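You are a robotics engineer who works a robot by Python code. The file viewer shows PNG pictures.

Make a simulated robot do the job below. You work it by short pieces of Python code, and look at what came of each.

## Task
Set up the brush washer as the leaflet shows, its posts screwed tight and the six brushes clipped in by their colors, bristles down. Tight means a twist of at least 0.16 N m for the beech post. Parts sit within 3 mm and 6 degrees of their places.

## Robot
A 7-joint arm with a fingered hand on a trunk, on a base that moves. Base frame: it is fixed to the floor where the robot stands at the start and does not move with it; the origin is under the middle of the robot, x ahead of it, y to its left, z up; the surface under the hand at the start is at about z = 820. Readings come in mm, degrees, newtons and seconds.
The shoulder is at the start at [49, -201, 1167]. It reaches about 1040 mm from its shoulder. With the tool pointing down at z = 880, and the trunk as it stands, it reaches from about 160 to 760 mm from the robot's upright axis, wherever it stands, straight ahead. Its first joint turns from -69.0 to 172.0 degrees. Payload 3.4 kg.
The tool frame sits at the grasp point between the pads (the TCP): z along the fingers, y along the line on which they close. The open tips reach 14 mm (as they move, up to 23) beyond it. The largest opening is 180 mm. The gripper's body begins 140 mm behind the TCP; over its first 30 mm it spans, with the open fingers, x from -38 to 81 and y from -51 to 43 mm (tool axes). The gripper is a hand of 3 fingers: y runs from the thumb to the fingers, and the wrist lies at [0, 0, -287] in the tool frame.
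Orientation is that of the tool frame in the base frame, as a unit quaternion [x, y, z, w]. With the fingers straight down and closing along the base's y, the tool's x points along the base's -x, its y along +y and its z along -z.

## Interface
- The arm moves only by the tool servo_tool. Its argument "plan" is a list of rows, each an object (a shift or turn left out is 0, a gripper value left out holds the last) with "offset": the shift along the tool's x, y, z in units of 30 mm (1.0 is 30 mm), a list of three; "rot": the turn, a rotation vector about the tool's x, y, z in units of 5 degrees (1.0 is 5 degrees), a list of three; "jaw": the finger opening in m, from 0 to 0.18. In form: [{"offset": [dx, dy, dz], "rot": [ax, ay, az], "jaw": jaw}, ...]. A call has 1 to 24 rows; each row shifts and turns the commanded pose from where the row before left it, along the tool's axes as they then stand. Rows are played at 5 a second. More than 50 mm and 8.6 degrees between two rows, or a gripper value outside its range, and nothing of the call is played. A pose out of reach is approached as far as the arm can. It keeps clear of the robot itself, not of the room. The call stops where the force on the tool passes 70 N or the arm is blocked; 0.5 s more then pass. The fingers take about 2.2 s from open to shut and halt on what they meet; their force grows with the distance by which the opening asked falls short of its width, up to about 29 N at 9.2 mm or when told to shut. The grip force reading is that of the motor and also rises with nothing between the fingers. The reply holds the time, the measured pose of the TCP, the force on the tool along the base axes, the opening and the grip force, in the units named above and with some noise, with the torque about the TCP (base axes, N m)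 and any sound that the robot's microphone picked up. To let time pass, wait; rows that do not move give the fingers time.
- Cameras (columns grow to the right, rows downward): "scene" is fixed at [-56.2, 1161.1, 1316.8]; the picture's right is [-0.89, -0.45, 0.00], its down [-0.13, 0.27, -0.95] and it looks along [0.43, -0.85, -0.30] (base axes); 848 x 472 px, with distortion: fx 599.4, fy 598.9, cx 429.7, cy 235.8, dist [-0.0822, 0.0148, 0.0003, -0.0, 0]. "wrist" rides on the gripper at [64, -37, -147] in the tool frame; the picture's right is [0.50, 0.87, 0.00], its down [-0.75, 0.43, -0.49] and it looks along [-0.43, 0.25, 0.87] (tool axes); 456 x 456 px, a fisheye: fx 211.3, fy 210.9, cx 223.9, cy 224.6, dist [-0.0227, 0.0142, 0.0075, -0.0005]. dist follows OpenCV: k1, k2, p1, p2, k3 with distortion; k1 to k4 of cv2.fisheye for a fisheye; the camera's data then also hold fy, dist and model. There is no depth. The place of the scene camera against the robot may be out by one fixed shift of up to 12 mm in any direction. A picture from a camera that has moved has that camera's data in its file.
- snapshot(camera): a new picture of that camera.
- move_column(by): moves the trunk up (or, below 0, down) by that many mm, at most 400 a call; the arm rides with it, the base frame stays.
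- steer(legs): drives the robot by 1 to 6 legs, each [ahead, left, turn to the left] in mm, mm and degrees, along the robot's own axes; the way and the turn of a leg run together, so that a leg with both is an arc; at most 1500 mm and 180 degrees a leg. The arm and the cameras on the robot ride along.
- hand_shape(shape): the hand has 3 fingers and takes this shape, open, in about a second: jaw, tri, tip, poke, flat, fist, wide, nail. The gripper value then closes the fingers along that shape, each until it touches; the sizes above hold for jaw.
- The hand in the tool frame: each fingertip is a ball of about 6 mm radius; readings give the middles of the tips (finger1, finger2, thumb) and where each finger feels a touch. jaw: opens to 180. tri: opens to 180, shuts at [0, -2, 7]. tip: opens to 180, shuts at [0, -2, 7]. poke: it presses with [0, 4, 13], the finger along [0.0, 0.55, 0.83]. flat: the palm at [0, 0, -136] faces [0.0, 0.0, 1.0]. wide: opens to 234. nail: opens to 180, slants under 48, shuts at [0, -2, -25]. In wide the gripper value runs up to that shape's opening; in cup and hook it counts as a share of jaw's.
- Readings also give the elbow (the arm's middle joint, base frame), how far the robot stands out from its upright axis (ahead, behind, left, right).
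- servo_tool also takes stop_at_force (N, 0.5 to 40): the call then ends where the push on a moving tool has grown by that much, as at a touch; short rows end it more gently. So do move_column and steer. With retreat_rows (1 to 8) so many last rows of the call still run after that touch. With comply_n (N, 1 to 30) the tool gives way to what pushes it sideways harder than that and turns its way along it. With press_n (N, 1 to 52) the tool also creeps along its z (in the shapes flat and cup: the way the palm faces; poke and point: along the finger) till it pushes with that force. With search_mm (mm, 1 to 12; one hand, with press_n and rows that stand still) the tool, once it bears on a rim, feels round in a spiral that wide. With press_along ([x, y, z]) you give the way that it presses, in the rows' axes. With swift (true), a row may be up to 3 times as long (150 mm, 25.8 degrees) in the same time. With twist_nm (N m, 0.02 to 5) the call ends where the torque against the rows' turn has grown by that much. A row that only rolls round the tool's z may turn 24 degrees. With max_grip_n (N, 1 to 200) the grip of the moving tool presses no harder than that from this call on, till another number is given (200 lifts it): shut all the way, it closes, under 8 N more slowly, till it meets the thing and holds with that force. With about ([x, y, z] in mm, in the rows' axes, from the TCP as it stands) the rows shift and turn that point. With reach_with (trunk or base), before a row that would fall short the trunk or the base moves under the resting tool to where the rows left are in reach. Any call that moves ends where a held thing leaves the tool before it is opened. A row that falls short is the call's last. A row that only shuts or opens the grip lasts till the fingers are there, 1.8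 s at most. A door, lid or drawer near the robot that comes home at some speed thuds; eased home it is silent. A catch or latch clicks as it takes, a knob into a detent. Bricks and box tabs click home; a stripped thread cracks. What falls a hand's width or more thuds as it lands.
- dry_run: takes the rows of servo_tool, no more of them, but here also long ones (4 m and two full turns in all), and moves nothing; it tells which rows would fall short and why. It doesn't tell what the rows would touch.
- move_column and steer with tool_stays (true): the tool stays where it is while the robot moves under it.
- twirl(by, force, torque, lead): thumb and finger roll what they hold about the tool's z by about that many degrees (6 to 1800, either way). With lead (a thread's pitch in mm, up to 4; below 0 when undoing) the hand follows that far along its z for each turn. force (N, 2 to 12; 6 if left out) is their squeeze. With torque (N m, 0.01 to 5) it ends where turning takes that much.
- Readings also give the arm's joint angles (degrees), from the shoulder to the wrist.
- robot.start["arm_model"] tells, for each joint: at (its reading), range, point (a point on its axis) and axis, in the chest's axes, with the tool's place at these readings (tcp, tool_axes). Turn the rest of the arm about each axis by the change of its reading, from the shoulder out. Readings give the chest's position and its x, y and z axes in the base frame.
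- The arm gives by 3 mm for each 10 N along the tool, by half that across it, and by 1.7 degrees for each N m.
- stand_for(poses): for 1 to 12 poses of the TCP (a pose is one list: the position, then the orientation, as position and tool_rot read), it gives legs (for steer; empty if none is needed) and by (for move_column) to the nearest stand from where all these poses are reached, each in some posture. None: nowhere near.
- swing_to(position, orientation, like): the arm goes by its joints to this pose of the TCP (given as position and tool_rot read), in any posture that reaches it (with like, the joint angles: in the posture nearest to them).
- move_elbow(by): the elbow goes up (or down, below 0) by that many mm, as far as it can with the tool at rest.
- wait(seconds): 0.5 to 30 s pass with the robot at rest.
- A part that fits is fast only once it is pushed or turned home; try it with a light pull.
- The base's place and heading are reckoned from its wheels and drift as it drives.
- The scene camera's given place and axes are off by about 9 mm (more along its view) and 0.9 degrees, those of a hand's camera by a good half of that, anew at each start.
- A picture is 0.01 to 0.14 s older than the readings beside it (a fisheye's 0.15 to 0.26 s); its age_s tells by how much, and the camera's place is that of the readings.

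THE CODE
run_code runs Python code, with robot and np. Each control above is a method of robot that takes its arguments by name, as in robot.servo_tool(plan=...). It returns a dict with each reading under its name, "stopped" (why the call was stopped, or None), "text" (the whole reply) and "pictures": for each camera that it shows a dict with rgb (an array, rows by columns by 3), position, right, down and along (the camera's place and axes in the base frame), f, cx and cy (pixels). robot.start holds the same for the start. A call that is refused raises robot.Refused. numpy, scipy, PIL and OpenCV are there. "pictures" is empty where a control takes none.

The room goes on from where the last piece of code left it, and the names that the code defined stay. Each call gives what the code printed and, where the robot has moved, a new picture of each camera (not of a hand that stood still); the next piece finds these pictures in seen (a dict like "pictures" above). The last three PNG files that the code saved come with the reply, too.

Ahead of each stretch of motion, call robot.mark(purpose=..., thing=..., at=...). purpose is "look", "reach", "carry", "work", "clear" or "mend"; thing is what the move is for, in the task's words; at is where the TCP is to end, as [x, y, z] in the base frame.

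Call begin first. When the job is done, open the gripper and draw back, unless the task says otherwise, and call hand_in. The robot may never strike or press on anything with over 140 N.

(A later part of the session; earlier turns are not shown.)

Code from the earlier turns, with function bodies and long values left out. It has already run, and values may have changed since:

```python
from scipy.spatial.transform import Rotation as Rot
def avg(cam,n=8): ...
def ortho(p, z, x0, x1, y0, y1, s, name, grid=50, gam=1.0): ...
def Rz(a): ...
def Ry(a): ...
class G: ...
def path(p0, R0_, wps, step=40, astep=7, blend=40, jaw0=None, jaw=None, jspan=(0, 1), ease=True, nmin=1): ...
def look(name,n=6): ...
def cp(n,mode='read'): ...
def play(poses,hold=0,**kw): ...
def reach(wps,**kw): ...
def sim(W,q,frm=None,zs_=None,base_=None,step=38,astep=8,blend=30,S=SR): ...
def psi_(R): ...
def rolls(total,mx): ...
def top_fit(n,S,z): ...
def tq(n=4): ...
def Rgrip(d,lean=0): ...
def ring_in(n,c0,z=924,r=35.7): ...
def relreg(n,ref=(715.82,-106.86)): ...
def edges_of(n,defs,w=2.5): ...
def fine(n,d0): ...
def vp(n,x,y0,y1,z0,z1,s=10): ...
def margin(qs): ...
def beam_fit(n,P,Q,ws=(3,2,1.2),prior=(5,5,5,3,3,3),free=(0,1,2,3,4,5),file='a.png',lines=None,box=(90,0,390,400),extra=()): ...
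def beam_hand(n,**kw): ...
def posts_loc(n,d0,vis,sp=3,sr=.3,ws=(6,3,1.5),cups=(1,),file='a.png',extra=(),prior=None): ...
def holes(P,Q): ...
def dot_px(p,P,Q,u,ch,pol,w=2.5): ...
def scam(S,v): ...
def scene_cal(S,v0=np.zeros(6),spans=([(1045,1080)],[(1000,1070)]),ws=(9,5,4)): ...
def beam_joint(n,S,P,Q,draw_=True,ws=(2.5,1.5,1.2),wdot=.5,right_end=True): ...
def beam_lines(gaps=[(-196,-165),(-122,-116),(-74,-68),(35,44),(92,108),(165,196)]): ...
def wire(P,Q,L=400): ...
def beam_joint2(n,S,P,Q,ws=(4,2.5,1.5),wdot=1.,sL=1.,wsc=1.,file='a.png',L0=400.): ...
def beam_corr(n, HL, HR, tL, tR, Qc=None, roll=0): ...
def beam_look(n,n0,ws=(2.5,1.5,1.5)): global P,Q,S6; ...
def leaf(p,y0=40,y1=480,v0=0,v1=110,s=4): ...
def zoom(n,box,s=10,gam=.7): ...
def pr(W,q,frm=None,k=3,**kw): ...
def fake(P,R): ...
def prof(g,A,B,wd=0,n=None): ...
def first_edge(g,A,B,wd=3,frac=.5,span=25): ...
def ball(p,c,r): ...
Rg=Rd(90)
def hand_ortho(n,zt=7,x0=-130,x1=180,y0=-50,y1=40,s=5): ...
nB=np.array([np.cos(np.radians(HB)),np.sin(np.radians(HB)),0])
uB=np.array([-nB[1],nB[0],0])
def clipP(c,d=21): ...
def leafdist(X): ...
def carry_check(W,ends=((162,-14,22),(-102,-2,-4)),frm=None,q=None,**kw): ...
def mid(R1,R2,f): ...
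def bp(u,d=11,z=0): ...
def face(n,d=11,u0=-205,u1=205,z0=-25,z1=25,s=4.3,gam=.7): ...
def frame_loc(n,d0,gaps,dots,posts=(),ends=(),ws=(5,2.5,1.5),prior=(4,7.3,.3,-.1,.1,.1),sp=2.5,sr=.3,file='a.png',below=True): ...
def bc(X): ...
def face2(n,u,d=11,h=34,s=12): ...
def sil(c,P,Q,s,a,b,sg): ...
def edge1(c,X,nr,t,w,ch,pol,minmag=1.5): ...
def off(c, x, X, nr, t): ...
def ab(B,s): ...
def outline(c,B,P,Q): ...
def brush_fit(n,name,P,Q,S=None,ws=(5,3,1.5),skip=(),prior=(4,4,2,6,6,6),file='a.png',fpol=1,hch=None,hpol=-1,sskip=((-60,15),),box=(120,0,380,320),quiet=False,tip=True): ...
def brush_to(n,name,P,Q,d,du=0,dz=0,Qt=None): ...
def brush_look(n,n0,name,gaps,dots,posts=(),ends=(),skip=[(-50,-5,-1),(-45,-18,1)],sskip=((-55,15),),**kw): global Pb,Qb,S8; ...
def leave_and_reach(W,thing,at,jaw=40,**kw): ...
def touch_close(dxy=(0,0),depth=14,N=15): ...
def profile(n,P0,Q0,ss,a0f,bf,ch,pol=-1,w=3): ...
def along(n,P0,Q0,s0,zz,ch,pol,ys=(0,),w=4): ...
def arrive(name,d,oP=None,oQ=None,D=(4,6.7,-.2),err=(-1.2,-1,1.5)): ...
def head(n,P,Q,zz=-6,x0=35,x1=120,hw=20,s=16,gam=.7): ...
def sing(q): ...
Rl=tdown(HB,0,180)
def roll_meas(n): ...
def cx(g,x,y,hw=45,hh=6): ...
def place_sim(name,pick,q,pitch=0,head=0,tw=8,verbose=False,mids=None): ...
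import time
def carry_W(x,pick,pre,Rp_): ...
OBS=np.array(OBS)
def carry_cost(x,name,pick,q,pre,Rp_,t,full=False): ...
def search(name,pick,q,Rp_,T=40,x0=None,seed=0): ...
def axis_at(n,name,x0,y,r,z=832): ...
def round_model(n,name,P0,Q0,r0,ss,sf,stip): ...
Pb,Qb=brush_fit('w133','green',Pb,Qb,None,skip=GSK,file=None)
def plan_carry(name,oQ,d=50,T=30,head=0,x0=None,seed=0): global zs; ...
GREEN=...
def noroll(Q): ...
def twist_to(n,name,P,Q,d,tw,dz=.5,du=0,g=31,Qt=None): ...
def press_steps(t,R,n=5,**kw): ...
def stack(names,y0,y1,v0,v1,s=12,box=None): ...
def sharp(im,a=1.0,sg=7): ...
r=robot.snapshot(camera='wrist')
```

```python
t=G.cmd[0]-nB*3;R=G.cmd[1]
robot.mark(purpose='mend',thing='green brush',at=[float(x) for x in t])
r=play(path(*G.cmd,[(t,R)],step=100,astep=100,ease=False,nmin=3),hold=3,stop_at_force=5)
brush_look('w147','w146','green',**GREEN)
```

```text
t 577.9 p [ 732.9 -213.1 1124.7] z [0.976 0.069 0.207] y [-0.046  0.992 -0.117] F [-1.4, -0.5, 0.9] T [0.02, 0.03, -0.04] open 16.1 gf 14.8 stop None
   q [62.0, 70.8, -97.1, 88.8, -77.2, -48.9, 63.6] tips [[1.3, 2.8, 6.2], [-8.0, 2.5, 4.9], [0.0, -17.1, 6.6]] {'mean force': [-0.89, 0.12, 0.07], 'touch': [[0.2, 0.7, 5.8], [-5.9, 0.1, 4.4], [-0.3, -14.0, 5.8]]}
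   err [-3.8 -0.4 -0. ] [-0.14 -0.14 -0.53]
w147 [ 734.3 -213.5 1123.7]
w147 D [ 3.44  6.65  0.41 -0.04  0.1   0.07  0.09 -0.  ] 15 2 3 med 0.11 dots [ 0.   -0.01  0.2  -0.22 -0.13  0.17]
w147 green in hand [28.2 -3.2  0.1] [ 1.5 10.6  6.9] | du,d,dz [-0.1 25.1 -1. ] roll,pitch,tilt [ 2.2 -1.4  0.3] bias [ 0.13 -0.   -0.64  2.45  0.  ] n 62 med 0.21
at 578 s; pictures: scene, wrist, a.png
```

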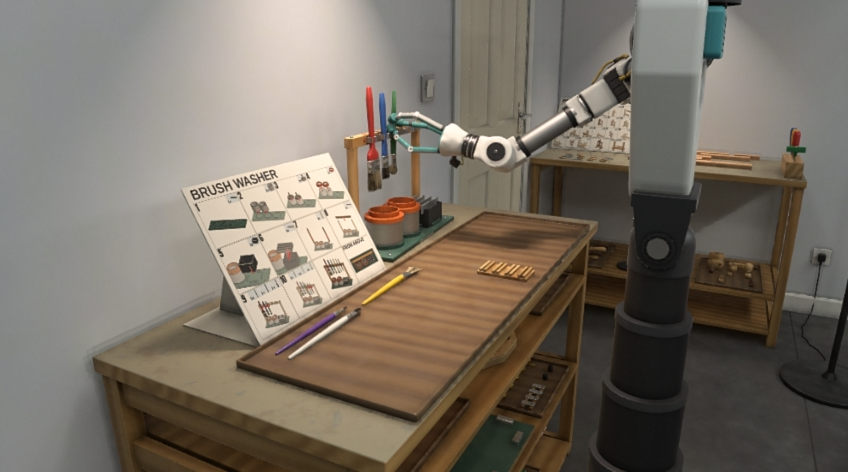

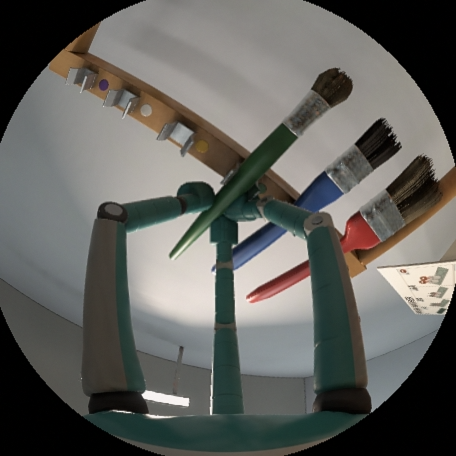

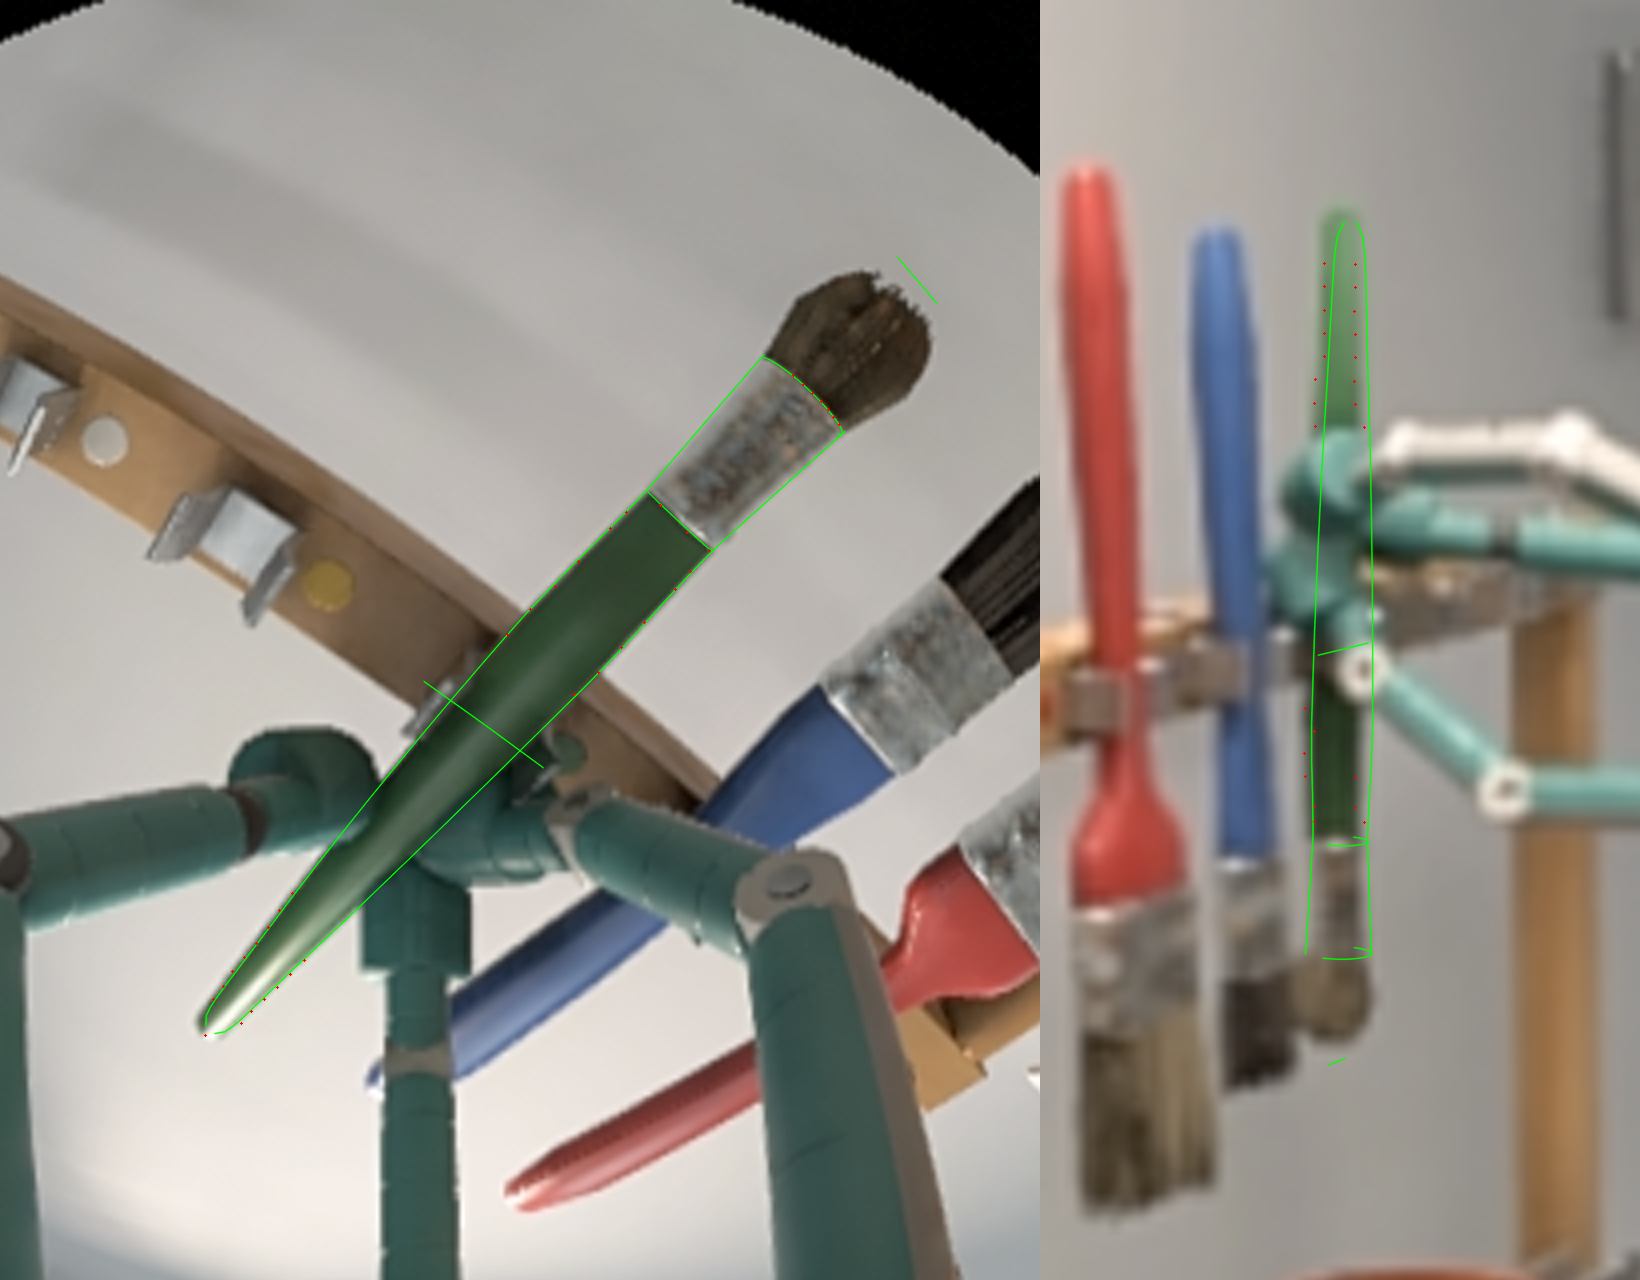

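```python
t0=G.cmd[0].copy();R=G.cmd[1]
robot.mark(purpose='mend',thing='green brush',at=[float(x) for x in t0+nB*3])
r=play(path(*G.cmd,[(t0-nB*17+uB*.2,R)],step=5,ease=True),hold=0,stop_at_force=5)
brush_look('w148','w147','green',**GREEN)
```

```text
t 579.4 p [ 716.8 -215.2 1125.6] z [0.976 0.069 0.207] y [-0.046  0.992 -0.117] F [0.7, 0.2, 1.0] T [0.01, 0.01, 0.02] open 16.1 gf 14.5 stop None
   q [61.1, 72.9, -97.1, 91.6, -77.3, -49.9, 62.9] tips [[1.3, 2.8, 6.2], [-8.0, 2.5, 4.9], [0.0, -17.1, 6.6]] {'touch': [[0.3, 0.7, 6.3], [-5.8, 0.5, 4.8], [-0.5, -13.7, 5.5]]}
   err [-2.9 -1.5  0.9] [-0.14 -0.14 -0.53]
w148 [ 717.3 -214.7 1123.6]
w148 D [ 3.76  6.99  0.45 -0.17  0.12  0.1   0.12  0.06] 22 4 3 med 0.11 dots [ 0.01 -0.01  0.06 -0.24 -0.24  0.03]
w148 green in hand [28.5 -3.4  2.4] [1.7 6.4 6.7] | du,d,dz [-0.5 39.1 -0.4] roll,pitch,tilt [ 2.  -5.6 -0.1] bias [ 0.15 -0.   -0.51  1.82  0.  ] n 65 med 0.16
at 579 s; pictures: scene, wrist, a.png
```

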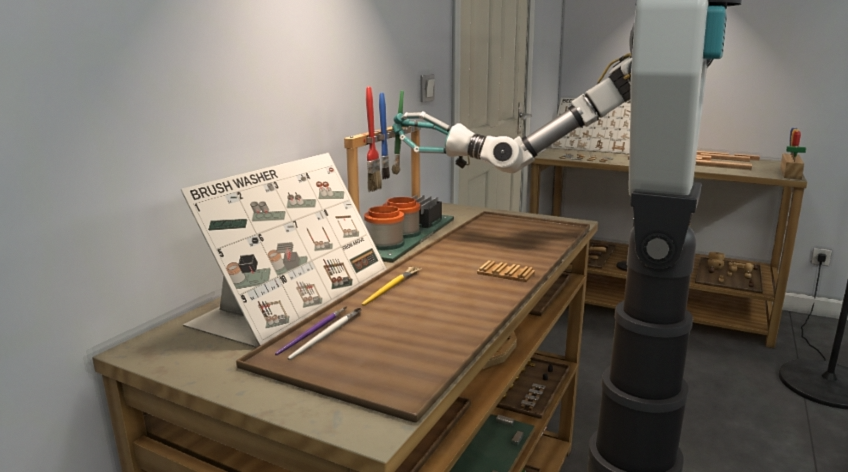

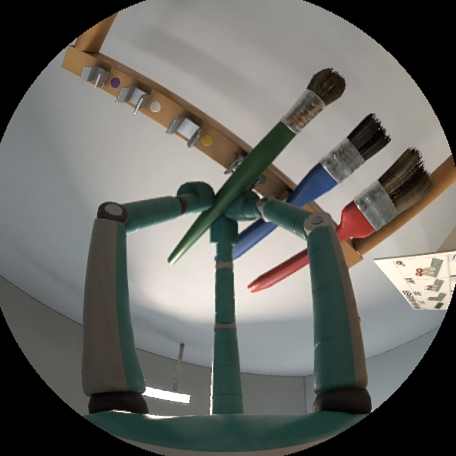

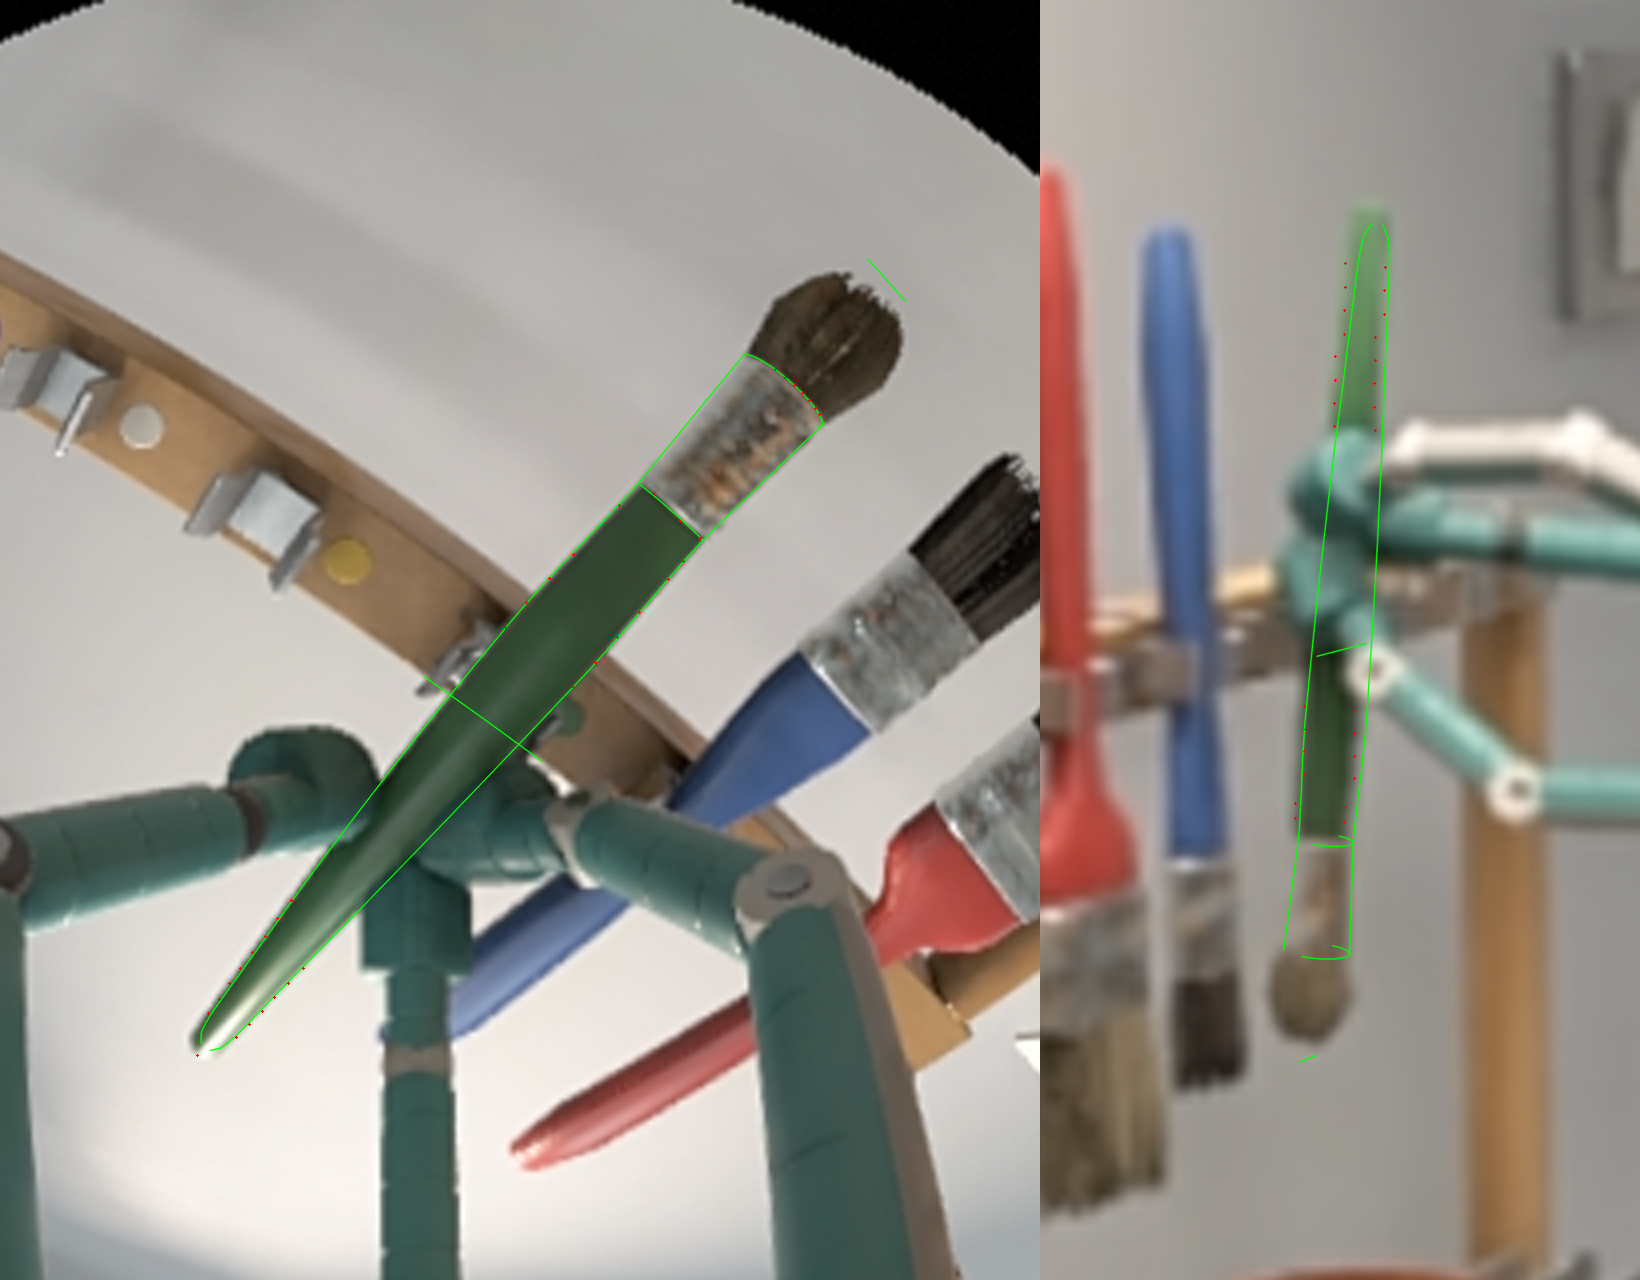

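```python
t0=G.cmd[0].copy();R=G.cmd[1];off_=uB*.4+[0,0,-.6]
robot.mark(purpose='mend',thing='green brush',at=[float(x) for x in t0+nB*20])
ps=[(t0+nB*s+off_,R,None) for s in (3,7,10.5,13,15,16.5,18,19,20)]
r=play(ps,hold=1,stop_at_force=5)
brush_look('w149','w147','green',**GREEN)
```

```text
t 582.0 p [ 733.9 -212.5 1122.3] z [0.976 0.067 0.206] y [-0.043  0.992 -0.117] F [-2.8, 0.7, -1.0] T [0.0, 0.04, -0.08] open 16.2 gf 15.0 stop stopped in row 10: the force on the tool changed by as much as was asked; the commanded pose now lies on the row's line, as far along as the tool got
   q [61.3, 70.7, -96.3, 88.7, -77.2, -48.7, 63.4] tips [[1.3, 2.8, 6.2], [-8.0, 2.5, 4.9], [0.0, -17.1, 6.6]] {'touch': [[-0.3, 0.2, 5.9], [-6.3, -0.3, 5.1], [-0.4, -14.3, 5.7]], 'heard': 'snap'}
   err [-5.7 -0.6 -1.8] [-0.13 -0.08 -0.69]
w149 [ 735.2 -211.8 1121.6]
w149 D [ 2.95  5.89  0.84 -0.09  0.11  0.04  0.09  0.04] 15 2 3 med 0.12 dots [-0.   -0.    0.19 -0.26 -0.22  0.07]
w149 green in hand [28.8 -2.9  0.8] [ 1.1 11.9  6.3] | du,d,dz [ 0.5 23.8 -3.3] roll,pitch,tilt [ 2.   0.1 -0.4] bias [ 0.23 -0.   -0.39  0.02  0.  ] n 63 med 0.24
at 582 s; pictures: scene, wrist, a.png
```

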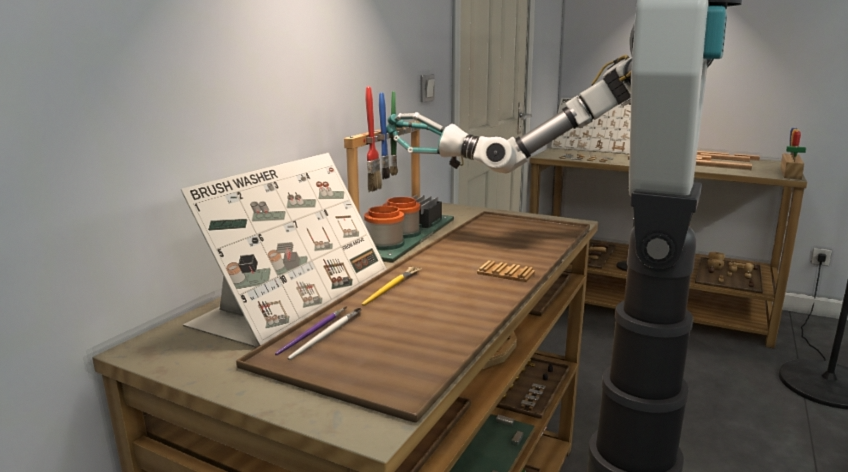

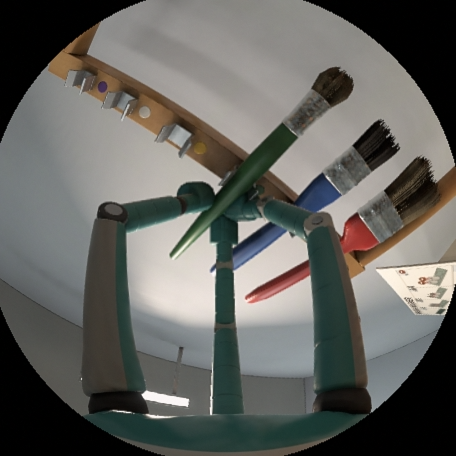

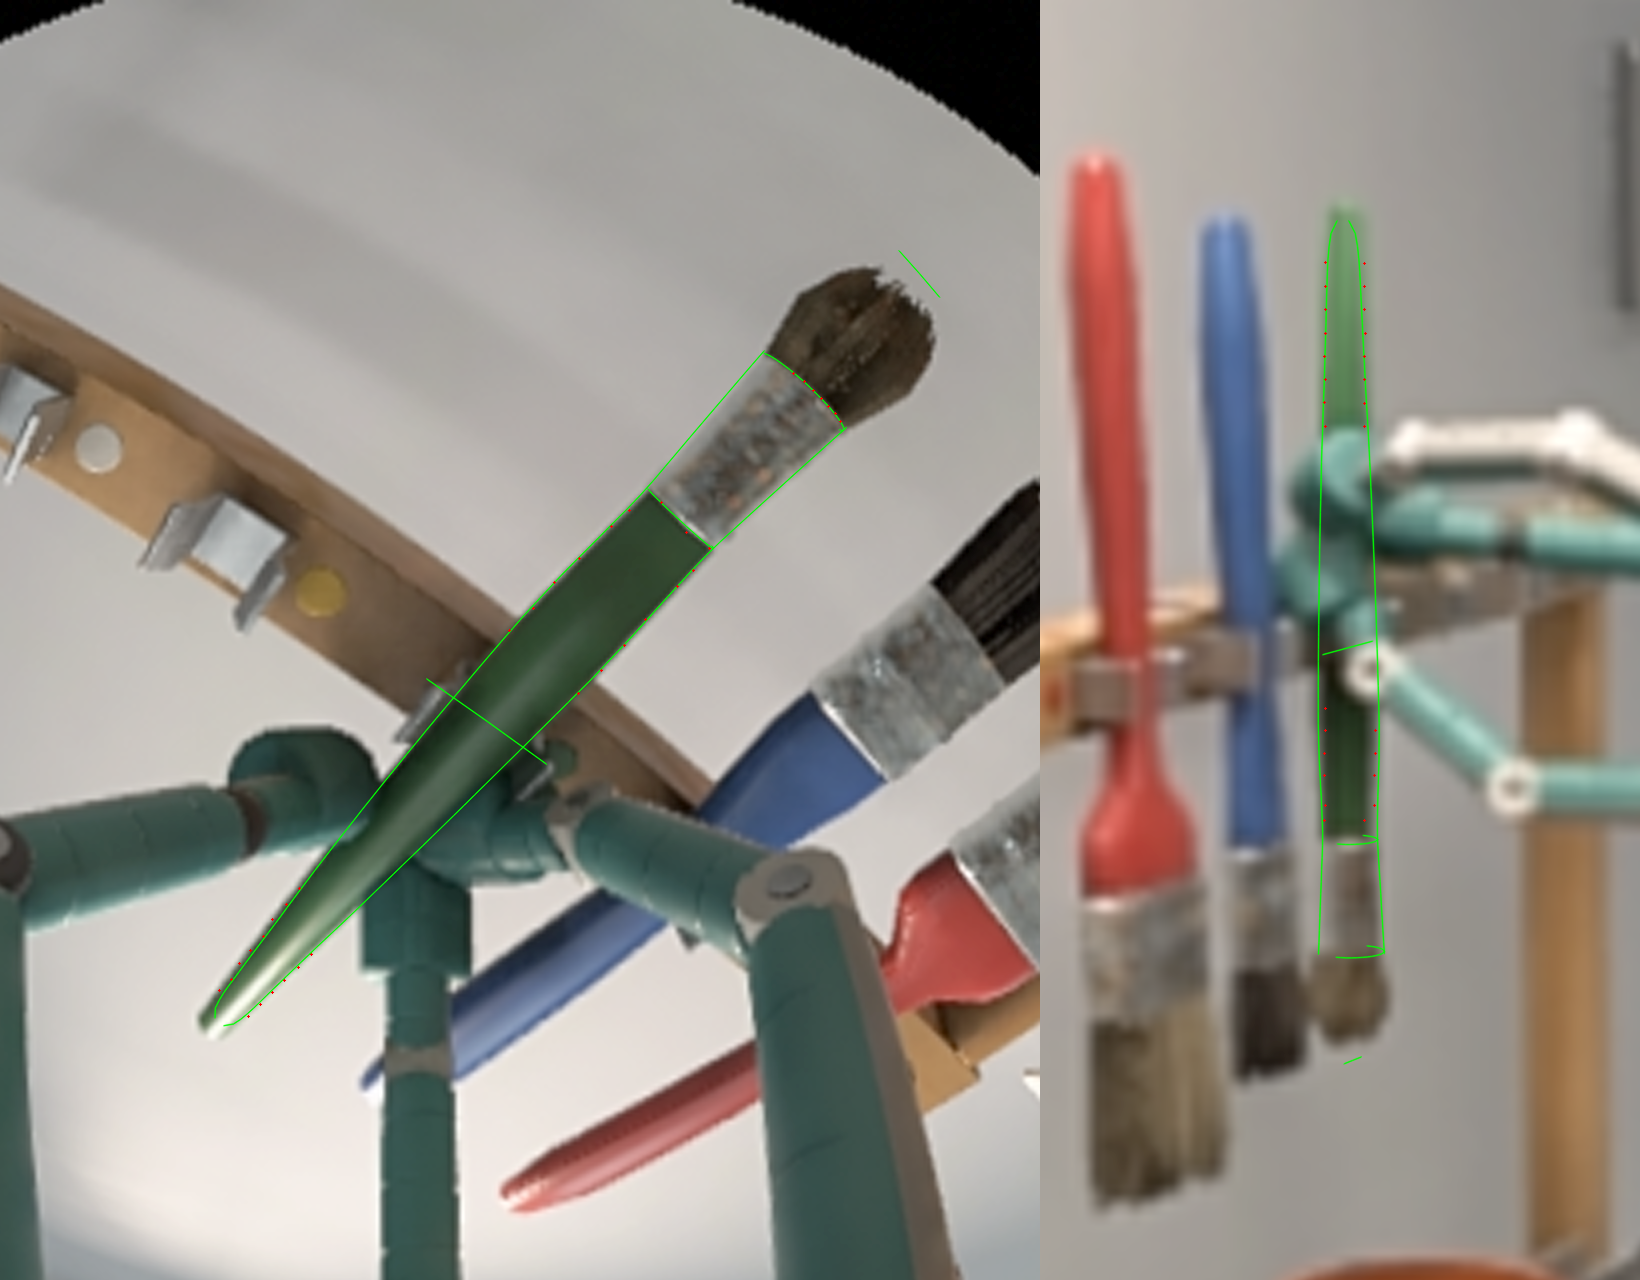

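```python
R=G.cmd[1];t=G.cmd[0]-nB*.9+[0,0,.5]
robot.mark(purpose='clear',thing='green brush',at=[float(x) for x in t-nB*19+[0,0,3]])
r=play([(t,R,.022),(t-nB*1.4,R,.028),(t-nB*4+[0,0,1.5],R,.03),(t-nB*10+[0,0,3],R,.032),(t-nB*19+[0,0,3],R,.033)],hold=1,stop_at_force=8)
look('w150',10);S8=avg('scene',12)
frame_loc('w150',G.D['w149'],GREEN['gaps'],GREEN['dots'],posts=GREEN['posts'],ends=GREEN['ends'],file=None)
Pg,Qg=brush_fit('w150','green',Pb,Qb,S8,skip=[(-12,12)],sskip=((-55,15),))
```

```text
t 584.1 p [ 713.5 -212.6 1127.6] z [0.976 0.067 0.207] y [-0.043  0.992 -0.117] F [-0.1, 0.5, 0.1] T [0.04, 0.03, 0.01] open 33.3 gf 0.0 stop None
   q [60.4, 73.2, -96.1, 92.0, -77.3, -49.6, 62.5] tips [[20.5, 11.9, 8.0], [-20.5, 11.0, 7.0], [0.6, -23.3, 6.8]] {'touch': [[22.8, 8.5, 11.6], None, None]}
   err [-6.3  0.7 -0. ] [-0.12 -0.15 -0.69]
w150 [ 716.2 -211.7 1126. ]
w150 D [ 4.07  4.84  0.48 -0.03  0.11  0.13  0.13  0.19] 21 3 3 med 0.17 dots [ 0.03 -0.19  0.11 -0.36 -0.32  0.  ]
w150 green in hand [36.4 -2.5 16.2] [ 1.3 12.4  6.1] | du,d,dz [ 0.3 25.8 -3.1] roll,pitch,tilt [ 2.1  0.4 -0.6] bias [-0.07 -0.    0.15  0.94  0.  ] n 66 med 0.18
at 584 s; pictures: scene, wrist, a.png
```

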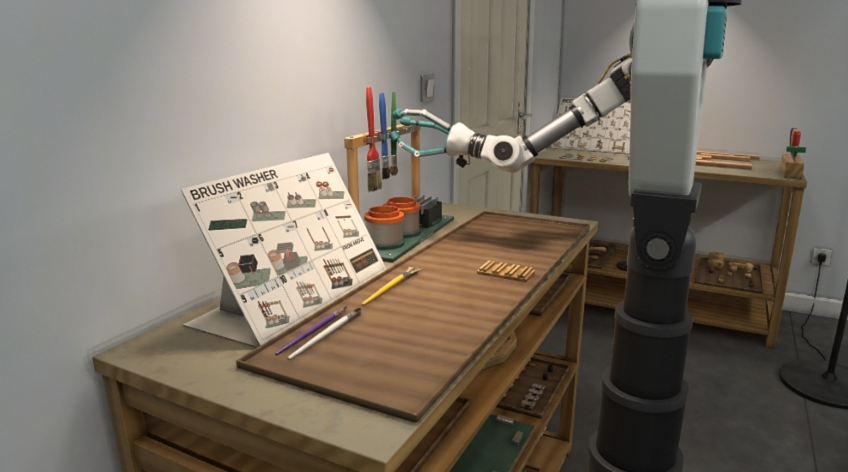

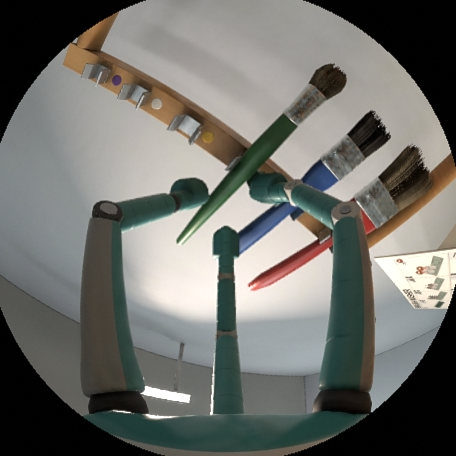

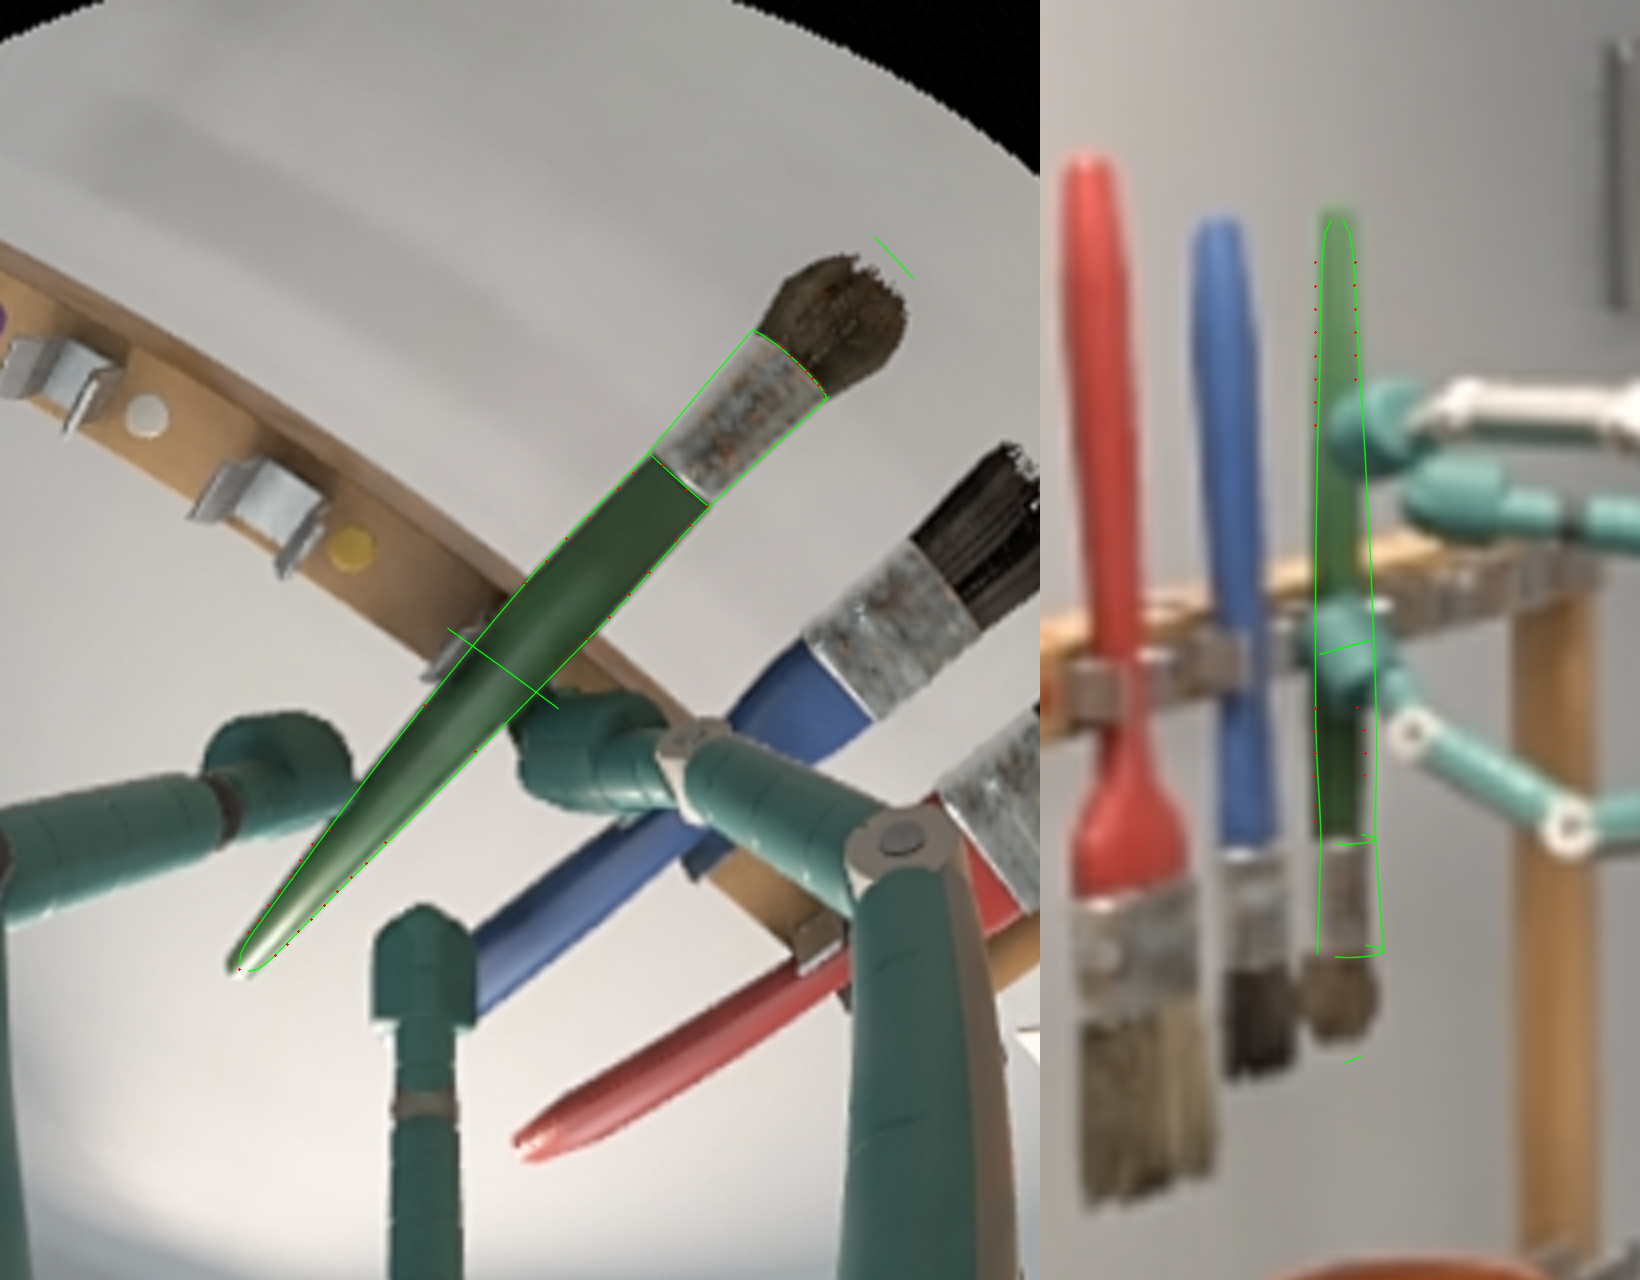

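```python
zs=G.last['chest position'][2]
p0,Rn=G.cmd;q0=np.array(G.last['joint angles'])
hov=np.array([550,153,862.])
Rc=mid(Rn,Rl,.6)
for ym,f in[(-40,.55),(0,.6),(-70,.5)]:
    W=[(p0-nB*45,Rc),(np.array([585,ym,1030.]),mid(Rl,Rg,f)),(hov+[4,-15,45],mid(Rl,Rg,.97)),(hov,Rg)]
    print(ym,f);pr(W,q0,k=2,step=42,astep=8)
```

```text
-40 0.55
   [ 698. -215. 1128.] [ 61.  76. -96.  96. -76. -46.  64.]
   [ 660. -188. 1112.] [ 63.  84. -97. 105. -74. -32.  58.]
   [ 640. -148. 1090.] [ 66.  86. -97. 110. -68. -17.  44.]
   [ 619. -108. 1067.] [  79.   86. -111.  119.  -21.  -14.  -10.]
   [ 599.  -67. 1045.] [  97.   82. -124.  130.   27.  -26.  -58.]
   [ 582.  -23. 1018.] [ 104.   72. -128.  131.   47.  -37.  -73.]
   [572.  32. 980.] [ 106.   57. -129.  128.   60.  -43.  -79.]
   [563.  86. 943.] [ 106.   40. -129.  120.   75.  -48.  -86.]
   [554. 137. 901.] [ 102.   24. -127.  109.   88.  -53.  -96.]
   [550. 153. 862.] [  98.   19. -128.  103.   89.  -54.  -98.]
   [550. 153. 862.] [  98.   19. -128.  103.   89.  -54.  -98.]
19 err 0.3 margin [64. 42. 18. 13. 75. 61. 74.] max step [11.  9. 11.  7. 31.  8. 34.]
0 0.6
   [ 698. -215. 1128.] [ 61.  76. -96.  96. -76. -46.  64.]
   [ 662. -184. 1113.] [ 63.  83. -97. 105. -73. -33.  57.]
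   [ 643. -139. 1093.] [ 66.  85. -97. 111. -63. -18.  39.]
   [ 624.  -94. 1072.] [  79.   84. -111.  121.  -17.  -16.  -13.]
   [ 605.  -48. 1052.] [  97.   79. -124.  130.   25.  -27.  -54.]
   [ 587.   -3. 1030.] [ 106.   69. -128.  132.   47.  -38.  -69.]
   [575.  45. 990.] [ 109.   55. -130.  128.   61.  -43.  -77.]
   [564.  92. 948.] [ 108.   38. -130.  120.   76.  -46.  -85.]
   [554. 138. 901.] [ 103.   23. -129.  109.   89.  -52.  -96.]
   [550. 153. 862.] [  99.   18. -129.  103.   90.  -53.  -98.]
   [550. 153. 862.] [  99.   18. -129.  103.   90.  -53.  -98.]
19 err 0.28 margin [61. 41. 16. 12. 74. 62. 74.] max step [10.  8. 10.  7. 28.  8. 31.]
-70 0.5
   [ 698. -215. 1127.] [ 61.  76. -96.  96. -76. -46.  64.]
   [ 659. -191. 1110.] [ 63.  84. -97. 105. -75. -32.  58.]
   [ 637. -154. 1086.] [ 65.  87. -96. 109. -71. -17.  48.]
   [ 614. -117. 1062.] [  77.   87. -109.  118.  -26.  -12.   -5.]
   [ 592.  -81. 1037.] [  95.   84. -123.  130.   28.  -24.  -60.]
   [ 579.  -30. 1006.] [ 100.   73. -125.  131.   46.  -36.  -74.]
   [571.  27. 973.] [ 103.   58. -127.  128.   59.  -44.  -80.]
   [562.  84. 939.] [ 104.   41. -127.  120.   74.  -49.  -87.]
   [554. 137. 900.] [ 101.   25. -125.  109.   87.  -55.  -96.]
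   [550. 153. 862.] [  96.   20. -126.  103.   88.  -56.  -98.]
   [550. 153. 862.] [  96.   20. -126.  103.   88.  -56.  -98.]
19 err 0.84 margin [66. 43. 20. 13. 76. 59. 74.] max step [11.  9. 11.  7. 33.  8. 36.]
at 584 s; pictures: none, as the robot has not moved
```

```python
print(OBS.shape,OBS.min(0),OBS.max(0))
def back_W(x,p0,Rn,hov):
    y0=p0[1];y1=hov[1]
    W=[(p0-nB*38,Rot.from_rotvec(np.radians(x[12:15]*4)).as_matrix()@mid(Rn,Rl,.3))]
    for i,(P_,f,sc) in enumerate([(np.array([590,y0+.5*(y1-y0),1035.]),.55,1),(hov+[4,-.06*(y1-y0),55],.94,.3)]):
        v=x[6*i:6*i+6];W.append((P_+v[:3]*np.array([50,70,40])*sc,Rot.from_rotvec(np.radians(v[3:]*25*sc)).as_matrix()@mid(Rl,Rg,f)))
    return W+[(hov,Rg)]
def plan_back(hov,T=40,seed=0,key='b'):
    global zs
    zs=G.last['chest position'][2];p0,Rn=G.cmd;q=np.array(G.last['joint angles']);rng=np.random.default_rng(seed);t0=time.time()
    HB_=np.array([bp(u,24,z)-[4,6,0] for u in np.arange(-150,140,20) for z in np.arange(-130,140,30)])
    def f(x):
        ps,qs,e=sim(back_W(x,p0,Rn,hov),q,step=42,astep=8);dq=np.diff(qs,axis=0)
        c=(dq**2).sum()/400+len(ps)*1.2+e*3+np.clip(10-margin(qs),0,None).sum()*2
        for k,a in enumerate(ps):
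            E=np.array([a[0]+a[1]@v for v in([25,12,10],[-25,12,10],[0,-25,10],[60,30,-60],[-60,30,-60],[0,-60,-60],[64,-37,-147])])
            c+=max(0,45-min(leafdist(v) for v in E))*.3
            if k>=2: c+=max(0,40-np.linalg.norm(E[:,None]-np.r_[OBS,HB_][None],axis=2).min())*.3
        return c
    best=[(f(x),x) for x in [np.zeros(15)]+list(XB.values())]
    while time.time()-t0<T*.25:
        x=rng.normal(size=15)*rng.choice([.5,1,1.5]);best.append((f(x),x))
    best.sort(key=lambda a:a[0]);c,x=best[0]
    while time.time()-t0<T:
        y=x+rng.normal(size=15)*rng.choice([.15,.3,.5])*(rng.random(15)<.4);cy=f(y)
        if cy<c: c,x=cy,y
    XB[key]=x;W=back_W(x,p0,Rn,hov);print('cost',round(c,1),'vs',round(f(np.zeros(15)),1));pr(W,q,k=1,step=42,astep=8);print(reach(W));return W
XB={}
W=plan_back(hov,T=45,key='yellow')
```

```text
(80, 3) [ 738.03330215 -403.4         900.        ] [ 782.2  -34.3 1228.8]
cost 27.4 vs 43.4
   [ 699. -214. 1127.] [ 60.  76. -96.  95. -76. -48.  64.]
   [ 681. -206. 1121.] [ 61.  79. -97.  99. -75. -43.  61.]
   [ 679. -190. 1111.] [ 63.  81. -97. 101. -78. -34.  60.]
   [ 677. -174. 1101.] [ 65.  82. -96. 101. -80. -25.  58.]
   [ 675. -157. 1090.] [ 68.  82. -95. 102. -81. -15.  57.]
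   [ 672. -141. 1080.] [ 70.  82. -95. 102. -82.  -5.  55.]
   [ 670. -125. 1070.] [ 73.  80. -94. 102. -83.   4.  53.]
   [ 668. -109. 1059.] [ 76.  78. -94. 101. -85.  14.  53.]
   [ 666.  -93. 1049.] [ 78.  75. -93.  99. -86.  23.  52.]
   [ 663.  -75. 1038.] [ 81.  72. -93.  98. -87.  32.  51.]
   [ 649.  -50. 1021.] [ 82.  68. -94.  98. -88.  38.  50.]
   [ 630.  -21. 1001.] [ 83.  65. -95.  98. -89.  44.  49.]
   [612.   8. 982.] [ 84.  60. -97.  97. -90.  49.  48.]
   [594.  37. 962.] [ 84.  55. -98.  97. -90.  54.  47.]
   [575.  66. 943.] [  85.   49. -100.   95.  -90.   58.   47.]
   [558.  95. 922.] [  84.   43. -101.   92.  -90.   63.   46.]
   [551. 123. 895.] [  84.   35. -103.   88.  -92.   66.   51.]
   [550. 143. 873.] [  83.   28. -105.   83.  -93.   69.   56.]
   [550. 153. 862.] [  83.   24. -106.   80.  -94.   70.   57.]
   [550. 153. 862.] [  83.   24. -106.   80.  -94.   70.   57.]
19 err 0.29 margin [ 85.  47.  41.  42.  70.  45. 108.] max step [ 3.  8.  2.  5.  2. 10.  5.]
True
at 584 s; pictures: scene, wrist
```

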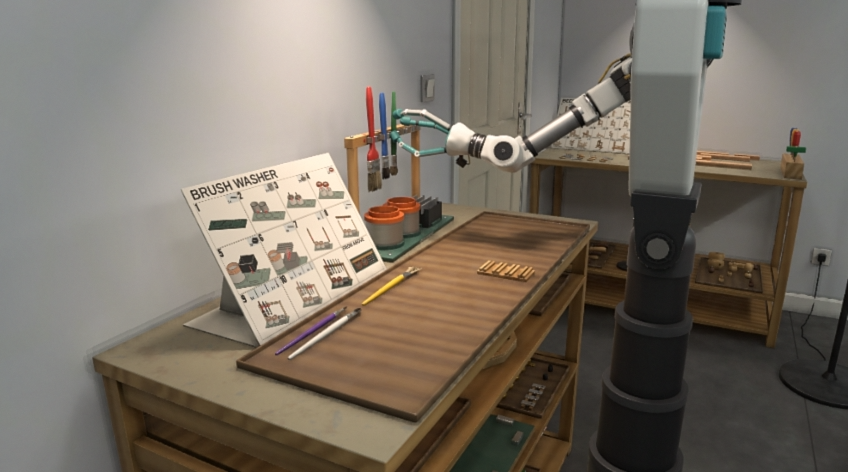

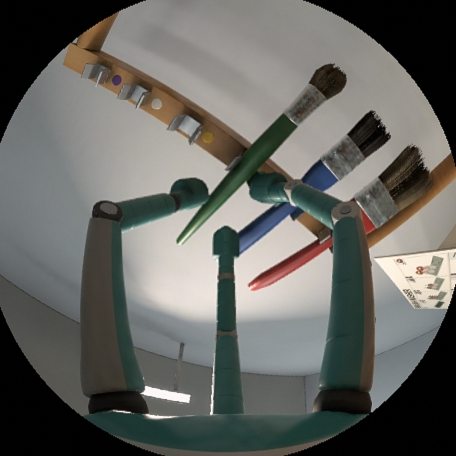

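```python
r=leave_and_reach(W,'yellow brush',hov,jaw=33,stop_at_force=None) if False else leave_and_reach(W,'yellow brush',hov,jaw=33)
look('w151',8)
G.D['w151']=np.zeros(6)
p=cp('w151')
ortho(p,833,515,600,-10,260,5,'a.png',grid=10)
```

```text
t 590.0 p [549.8 153.9 859.3] z [ 0.006  0.003 -1.   ] y [-1.     0.008 -0.006] F [-0.6, 0.6, 0.6] T [0.01, 0.0, -0.03] open 33.4 gf 0.0 stop None
   q [94.0, 20.7, -124.9, 103.4, 84.6, -56.6, -96.2] tips [[19.6, 11.0, 6.3], [-20.5, 11.0, 7.0], [0.6, -23.3, 6.8]] {'mean force': [-0.1, -0.09, -0.02]}
   err [-0.2  0.9 -2.7] [ 0.16 -0.32 -0.49]
w151 [549.7 152.8 858.7]
at 590 s; pictures: scene, wrist, a.png
```

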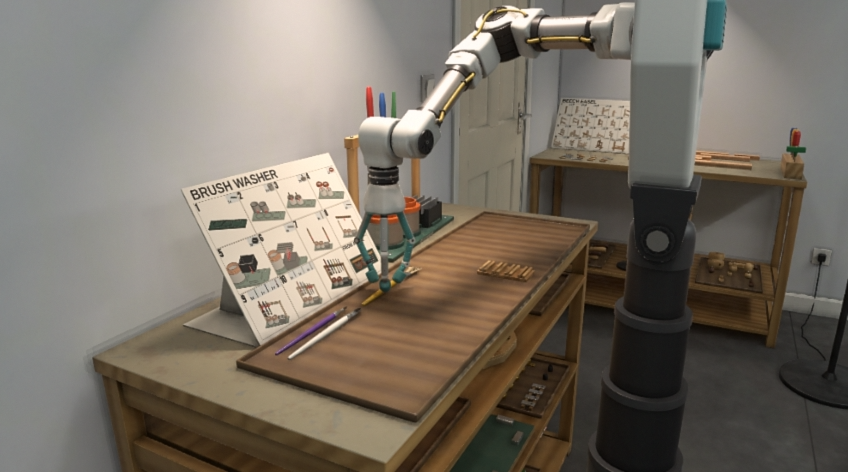

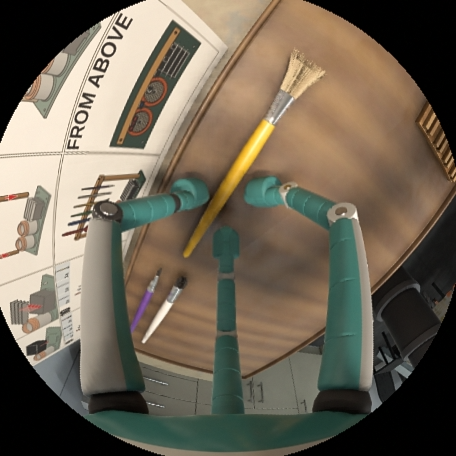

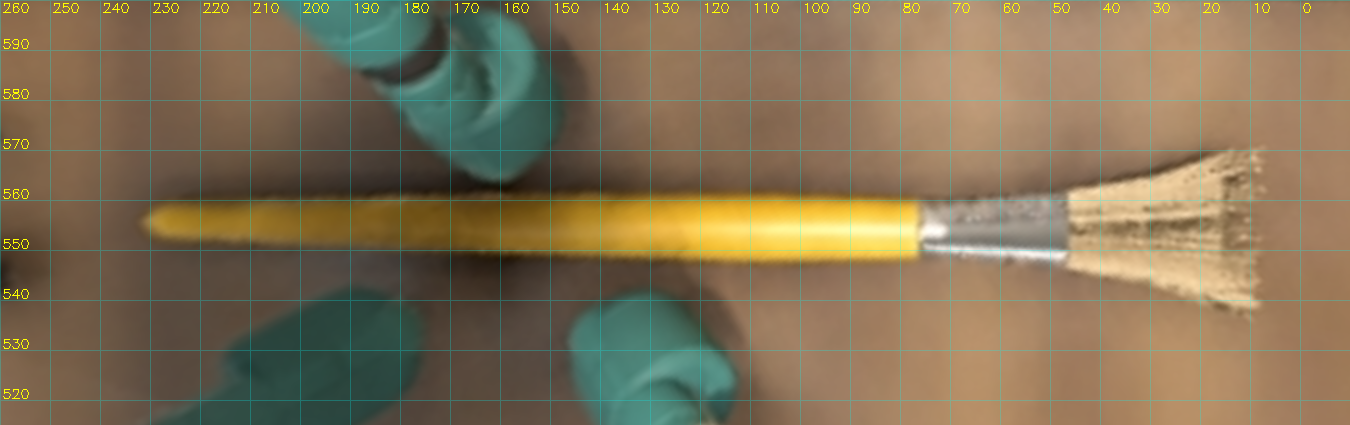

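```python
P0=np.array([555.0,121,832.3]);Q0=Rz(-.35)@Rg@Ry(1.2)
print(Q0[:,0])
r0=lambda s:np.interp(s,[-112,-100,-60,-30,0,20,45,46,75],[2,3.5,5,5.8,6.2,6.2,5.6,5.6,7.3])
rows=round_model('w151','yellow',P0,Q0,r0,np.arange(-105,45,7.),45,-112)
robot.mark(purpose='reach',thing='yellow brush',at=[550.2,153.5,840.5])
t=G.cmd[0]+[.3,0,0]
ps=[(t-[0,0,dz],Rg,None) for dz in(3,7,10.5,13,15,17,19,21,23,25)]
r=play(ps,stop_at_force=2.5)
if r['stopped'] and 837<r['position'][2]<842.5:
    r=play([(G.cmd[0]+[0,0,.6],G.cmd[1],0.)],hold=5,max_grip_n=15)
```

```text
[-0.00610727 -0.99976203  0.02094242]
[-105.  -98.  -91.  -84.  -77.  -70.  -63.  -56.  -49.  -42.  -35.  -28.  -21.  -14.   -7.    0.    7.   14.   21.   28.   35.   42.]
[3.03 3.33 3.49 3.85 4.06 4.48 4.64 5.06 5.24 5.28 5.57 5.63 5.77 6.01 5.91 5.9  6.25 6.3  6.13 6.06 5.89 5.77]
[0.35 0.15 0.35 0.15 0.2  0.25 0.15 0.25 0.15 0.2  0.2  0.1  0.25 0.5  0.4  0.4  0.65 0.6  0.55 0.55 0.55 0.5 ]
ferrule [44.6 44.7 44.4] [76.3 78.  75.1] tip [-111.5]
t 592.4 p [550.1 152.2 839.5] z [ 0.006  0.003 -1.   ] y [-1.     0.008 -0.006] F [-0.1, -0.4, 2.1] T [-0.06, 0.06, 0.02] open 32.7 gf 0.0 stop stopped in row 10: the force on the tool changed by as much as was asked; the commanded pose now lies on the row's line, as far along as the tool got
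   q [91.8, 20.1, -125.4, 101.7, 83.1, -55.7, -96.3] tips [[19.6, 11.0, 6.3], [-20.5, 11.0, 7.0], [0.6, -23.3, 6.8]] {'touch': [[18.6, 12.7, 14.7], None, None]}
   err [-0.2 -0.8  0. ] [ 0.16 -0.32 -0.49]
t 594.7 p [549.6 152.5 839.7] z [ 0.006  0.003 -1.   ] y [-1.     0.008 -0.006] F [-0.2, 0.1, 0.3] T [0.01, 0.01, 0.0] open 14.6 gf 14.8 stop None
   q [91.9, 20.2, -125.4, 101.9, 83.0, -55.7, -96.1] tips [[4.0, 3.8, 4.9], [-4.9, 3.7, 5.7], [-0.1, -13.4, 6.1]] {'mean force': [-0.23, -0.03, 0.27], 'touch': [[2.5, 1.2, 6.0], [-3.7, 1.1, 4.8], [0.0, -10.8, 5.8]]}
   err [-0.7 -0.5 -0.4] [ 0.16 -0.32 -0.49]
at 595 s; pictures: scene, wrist
```

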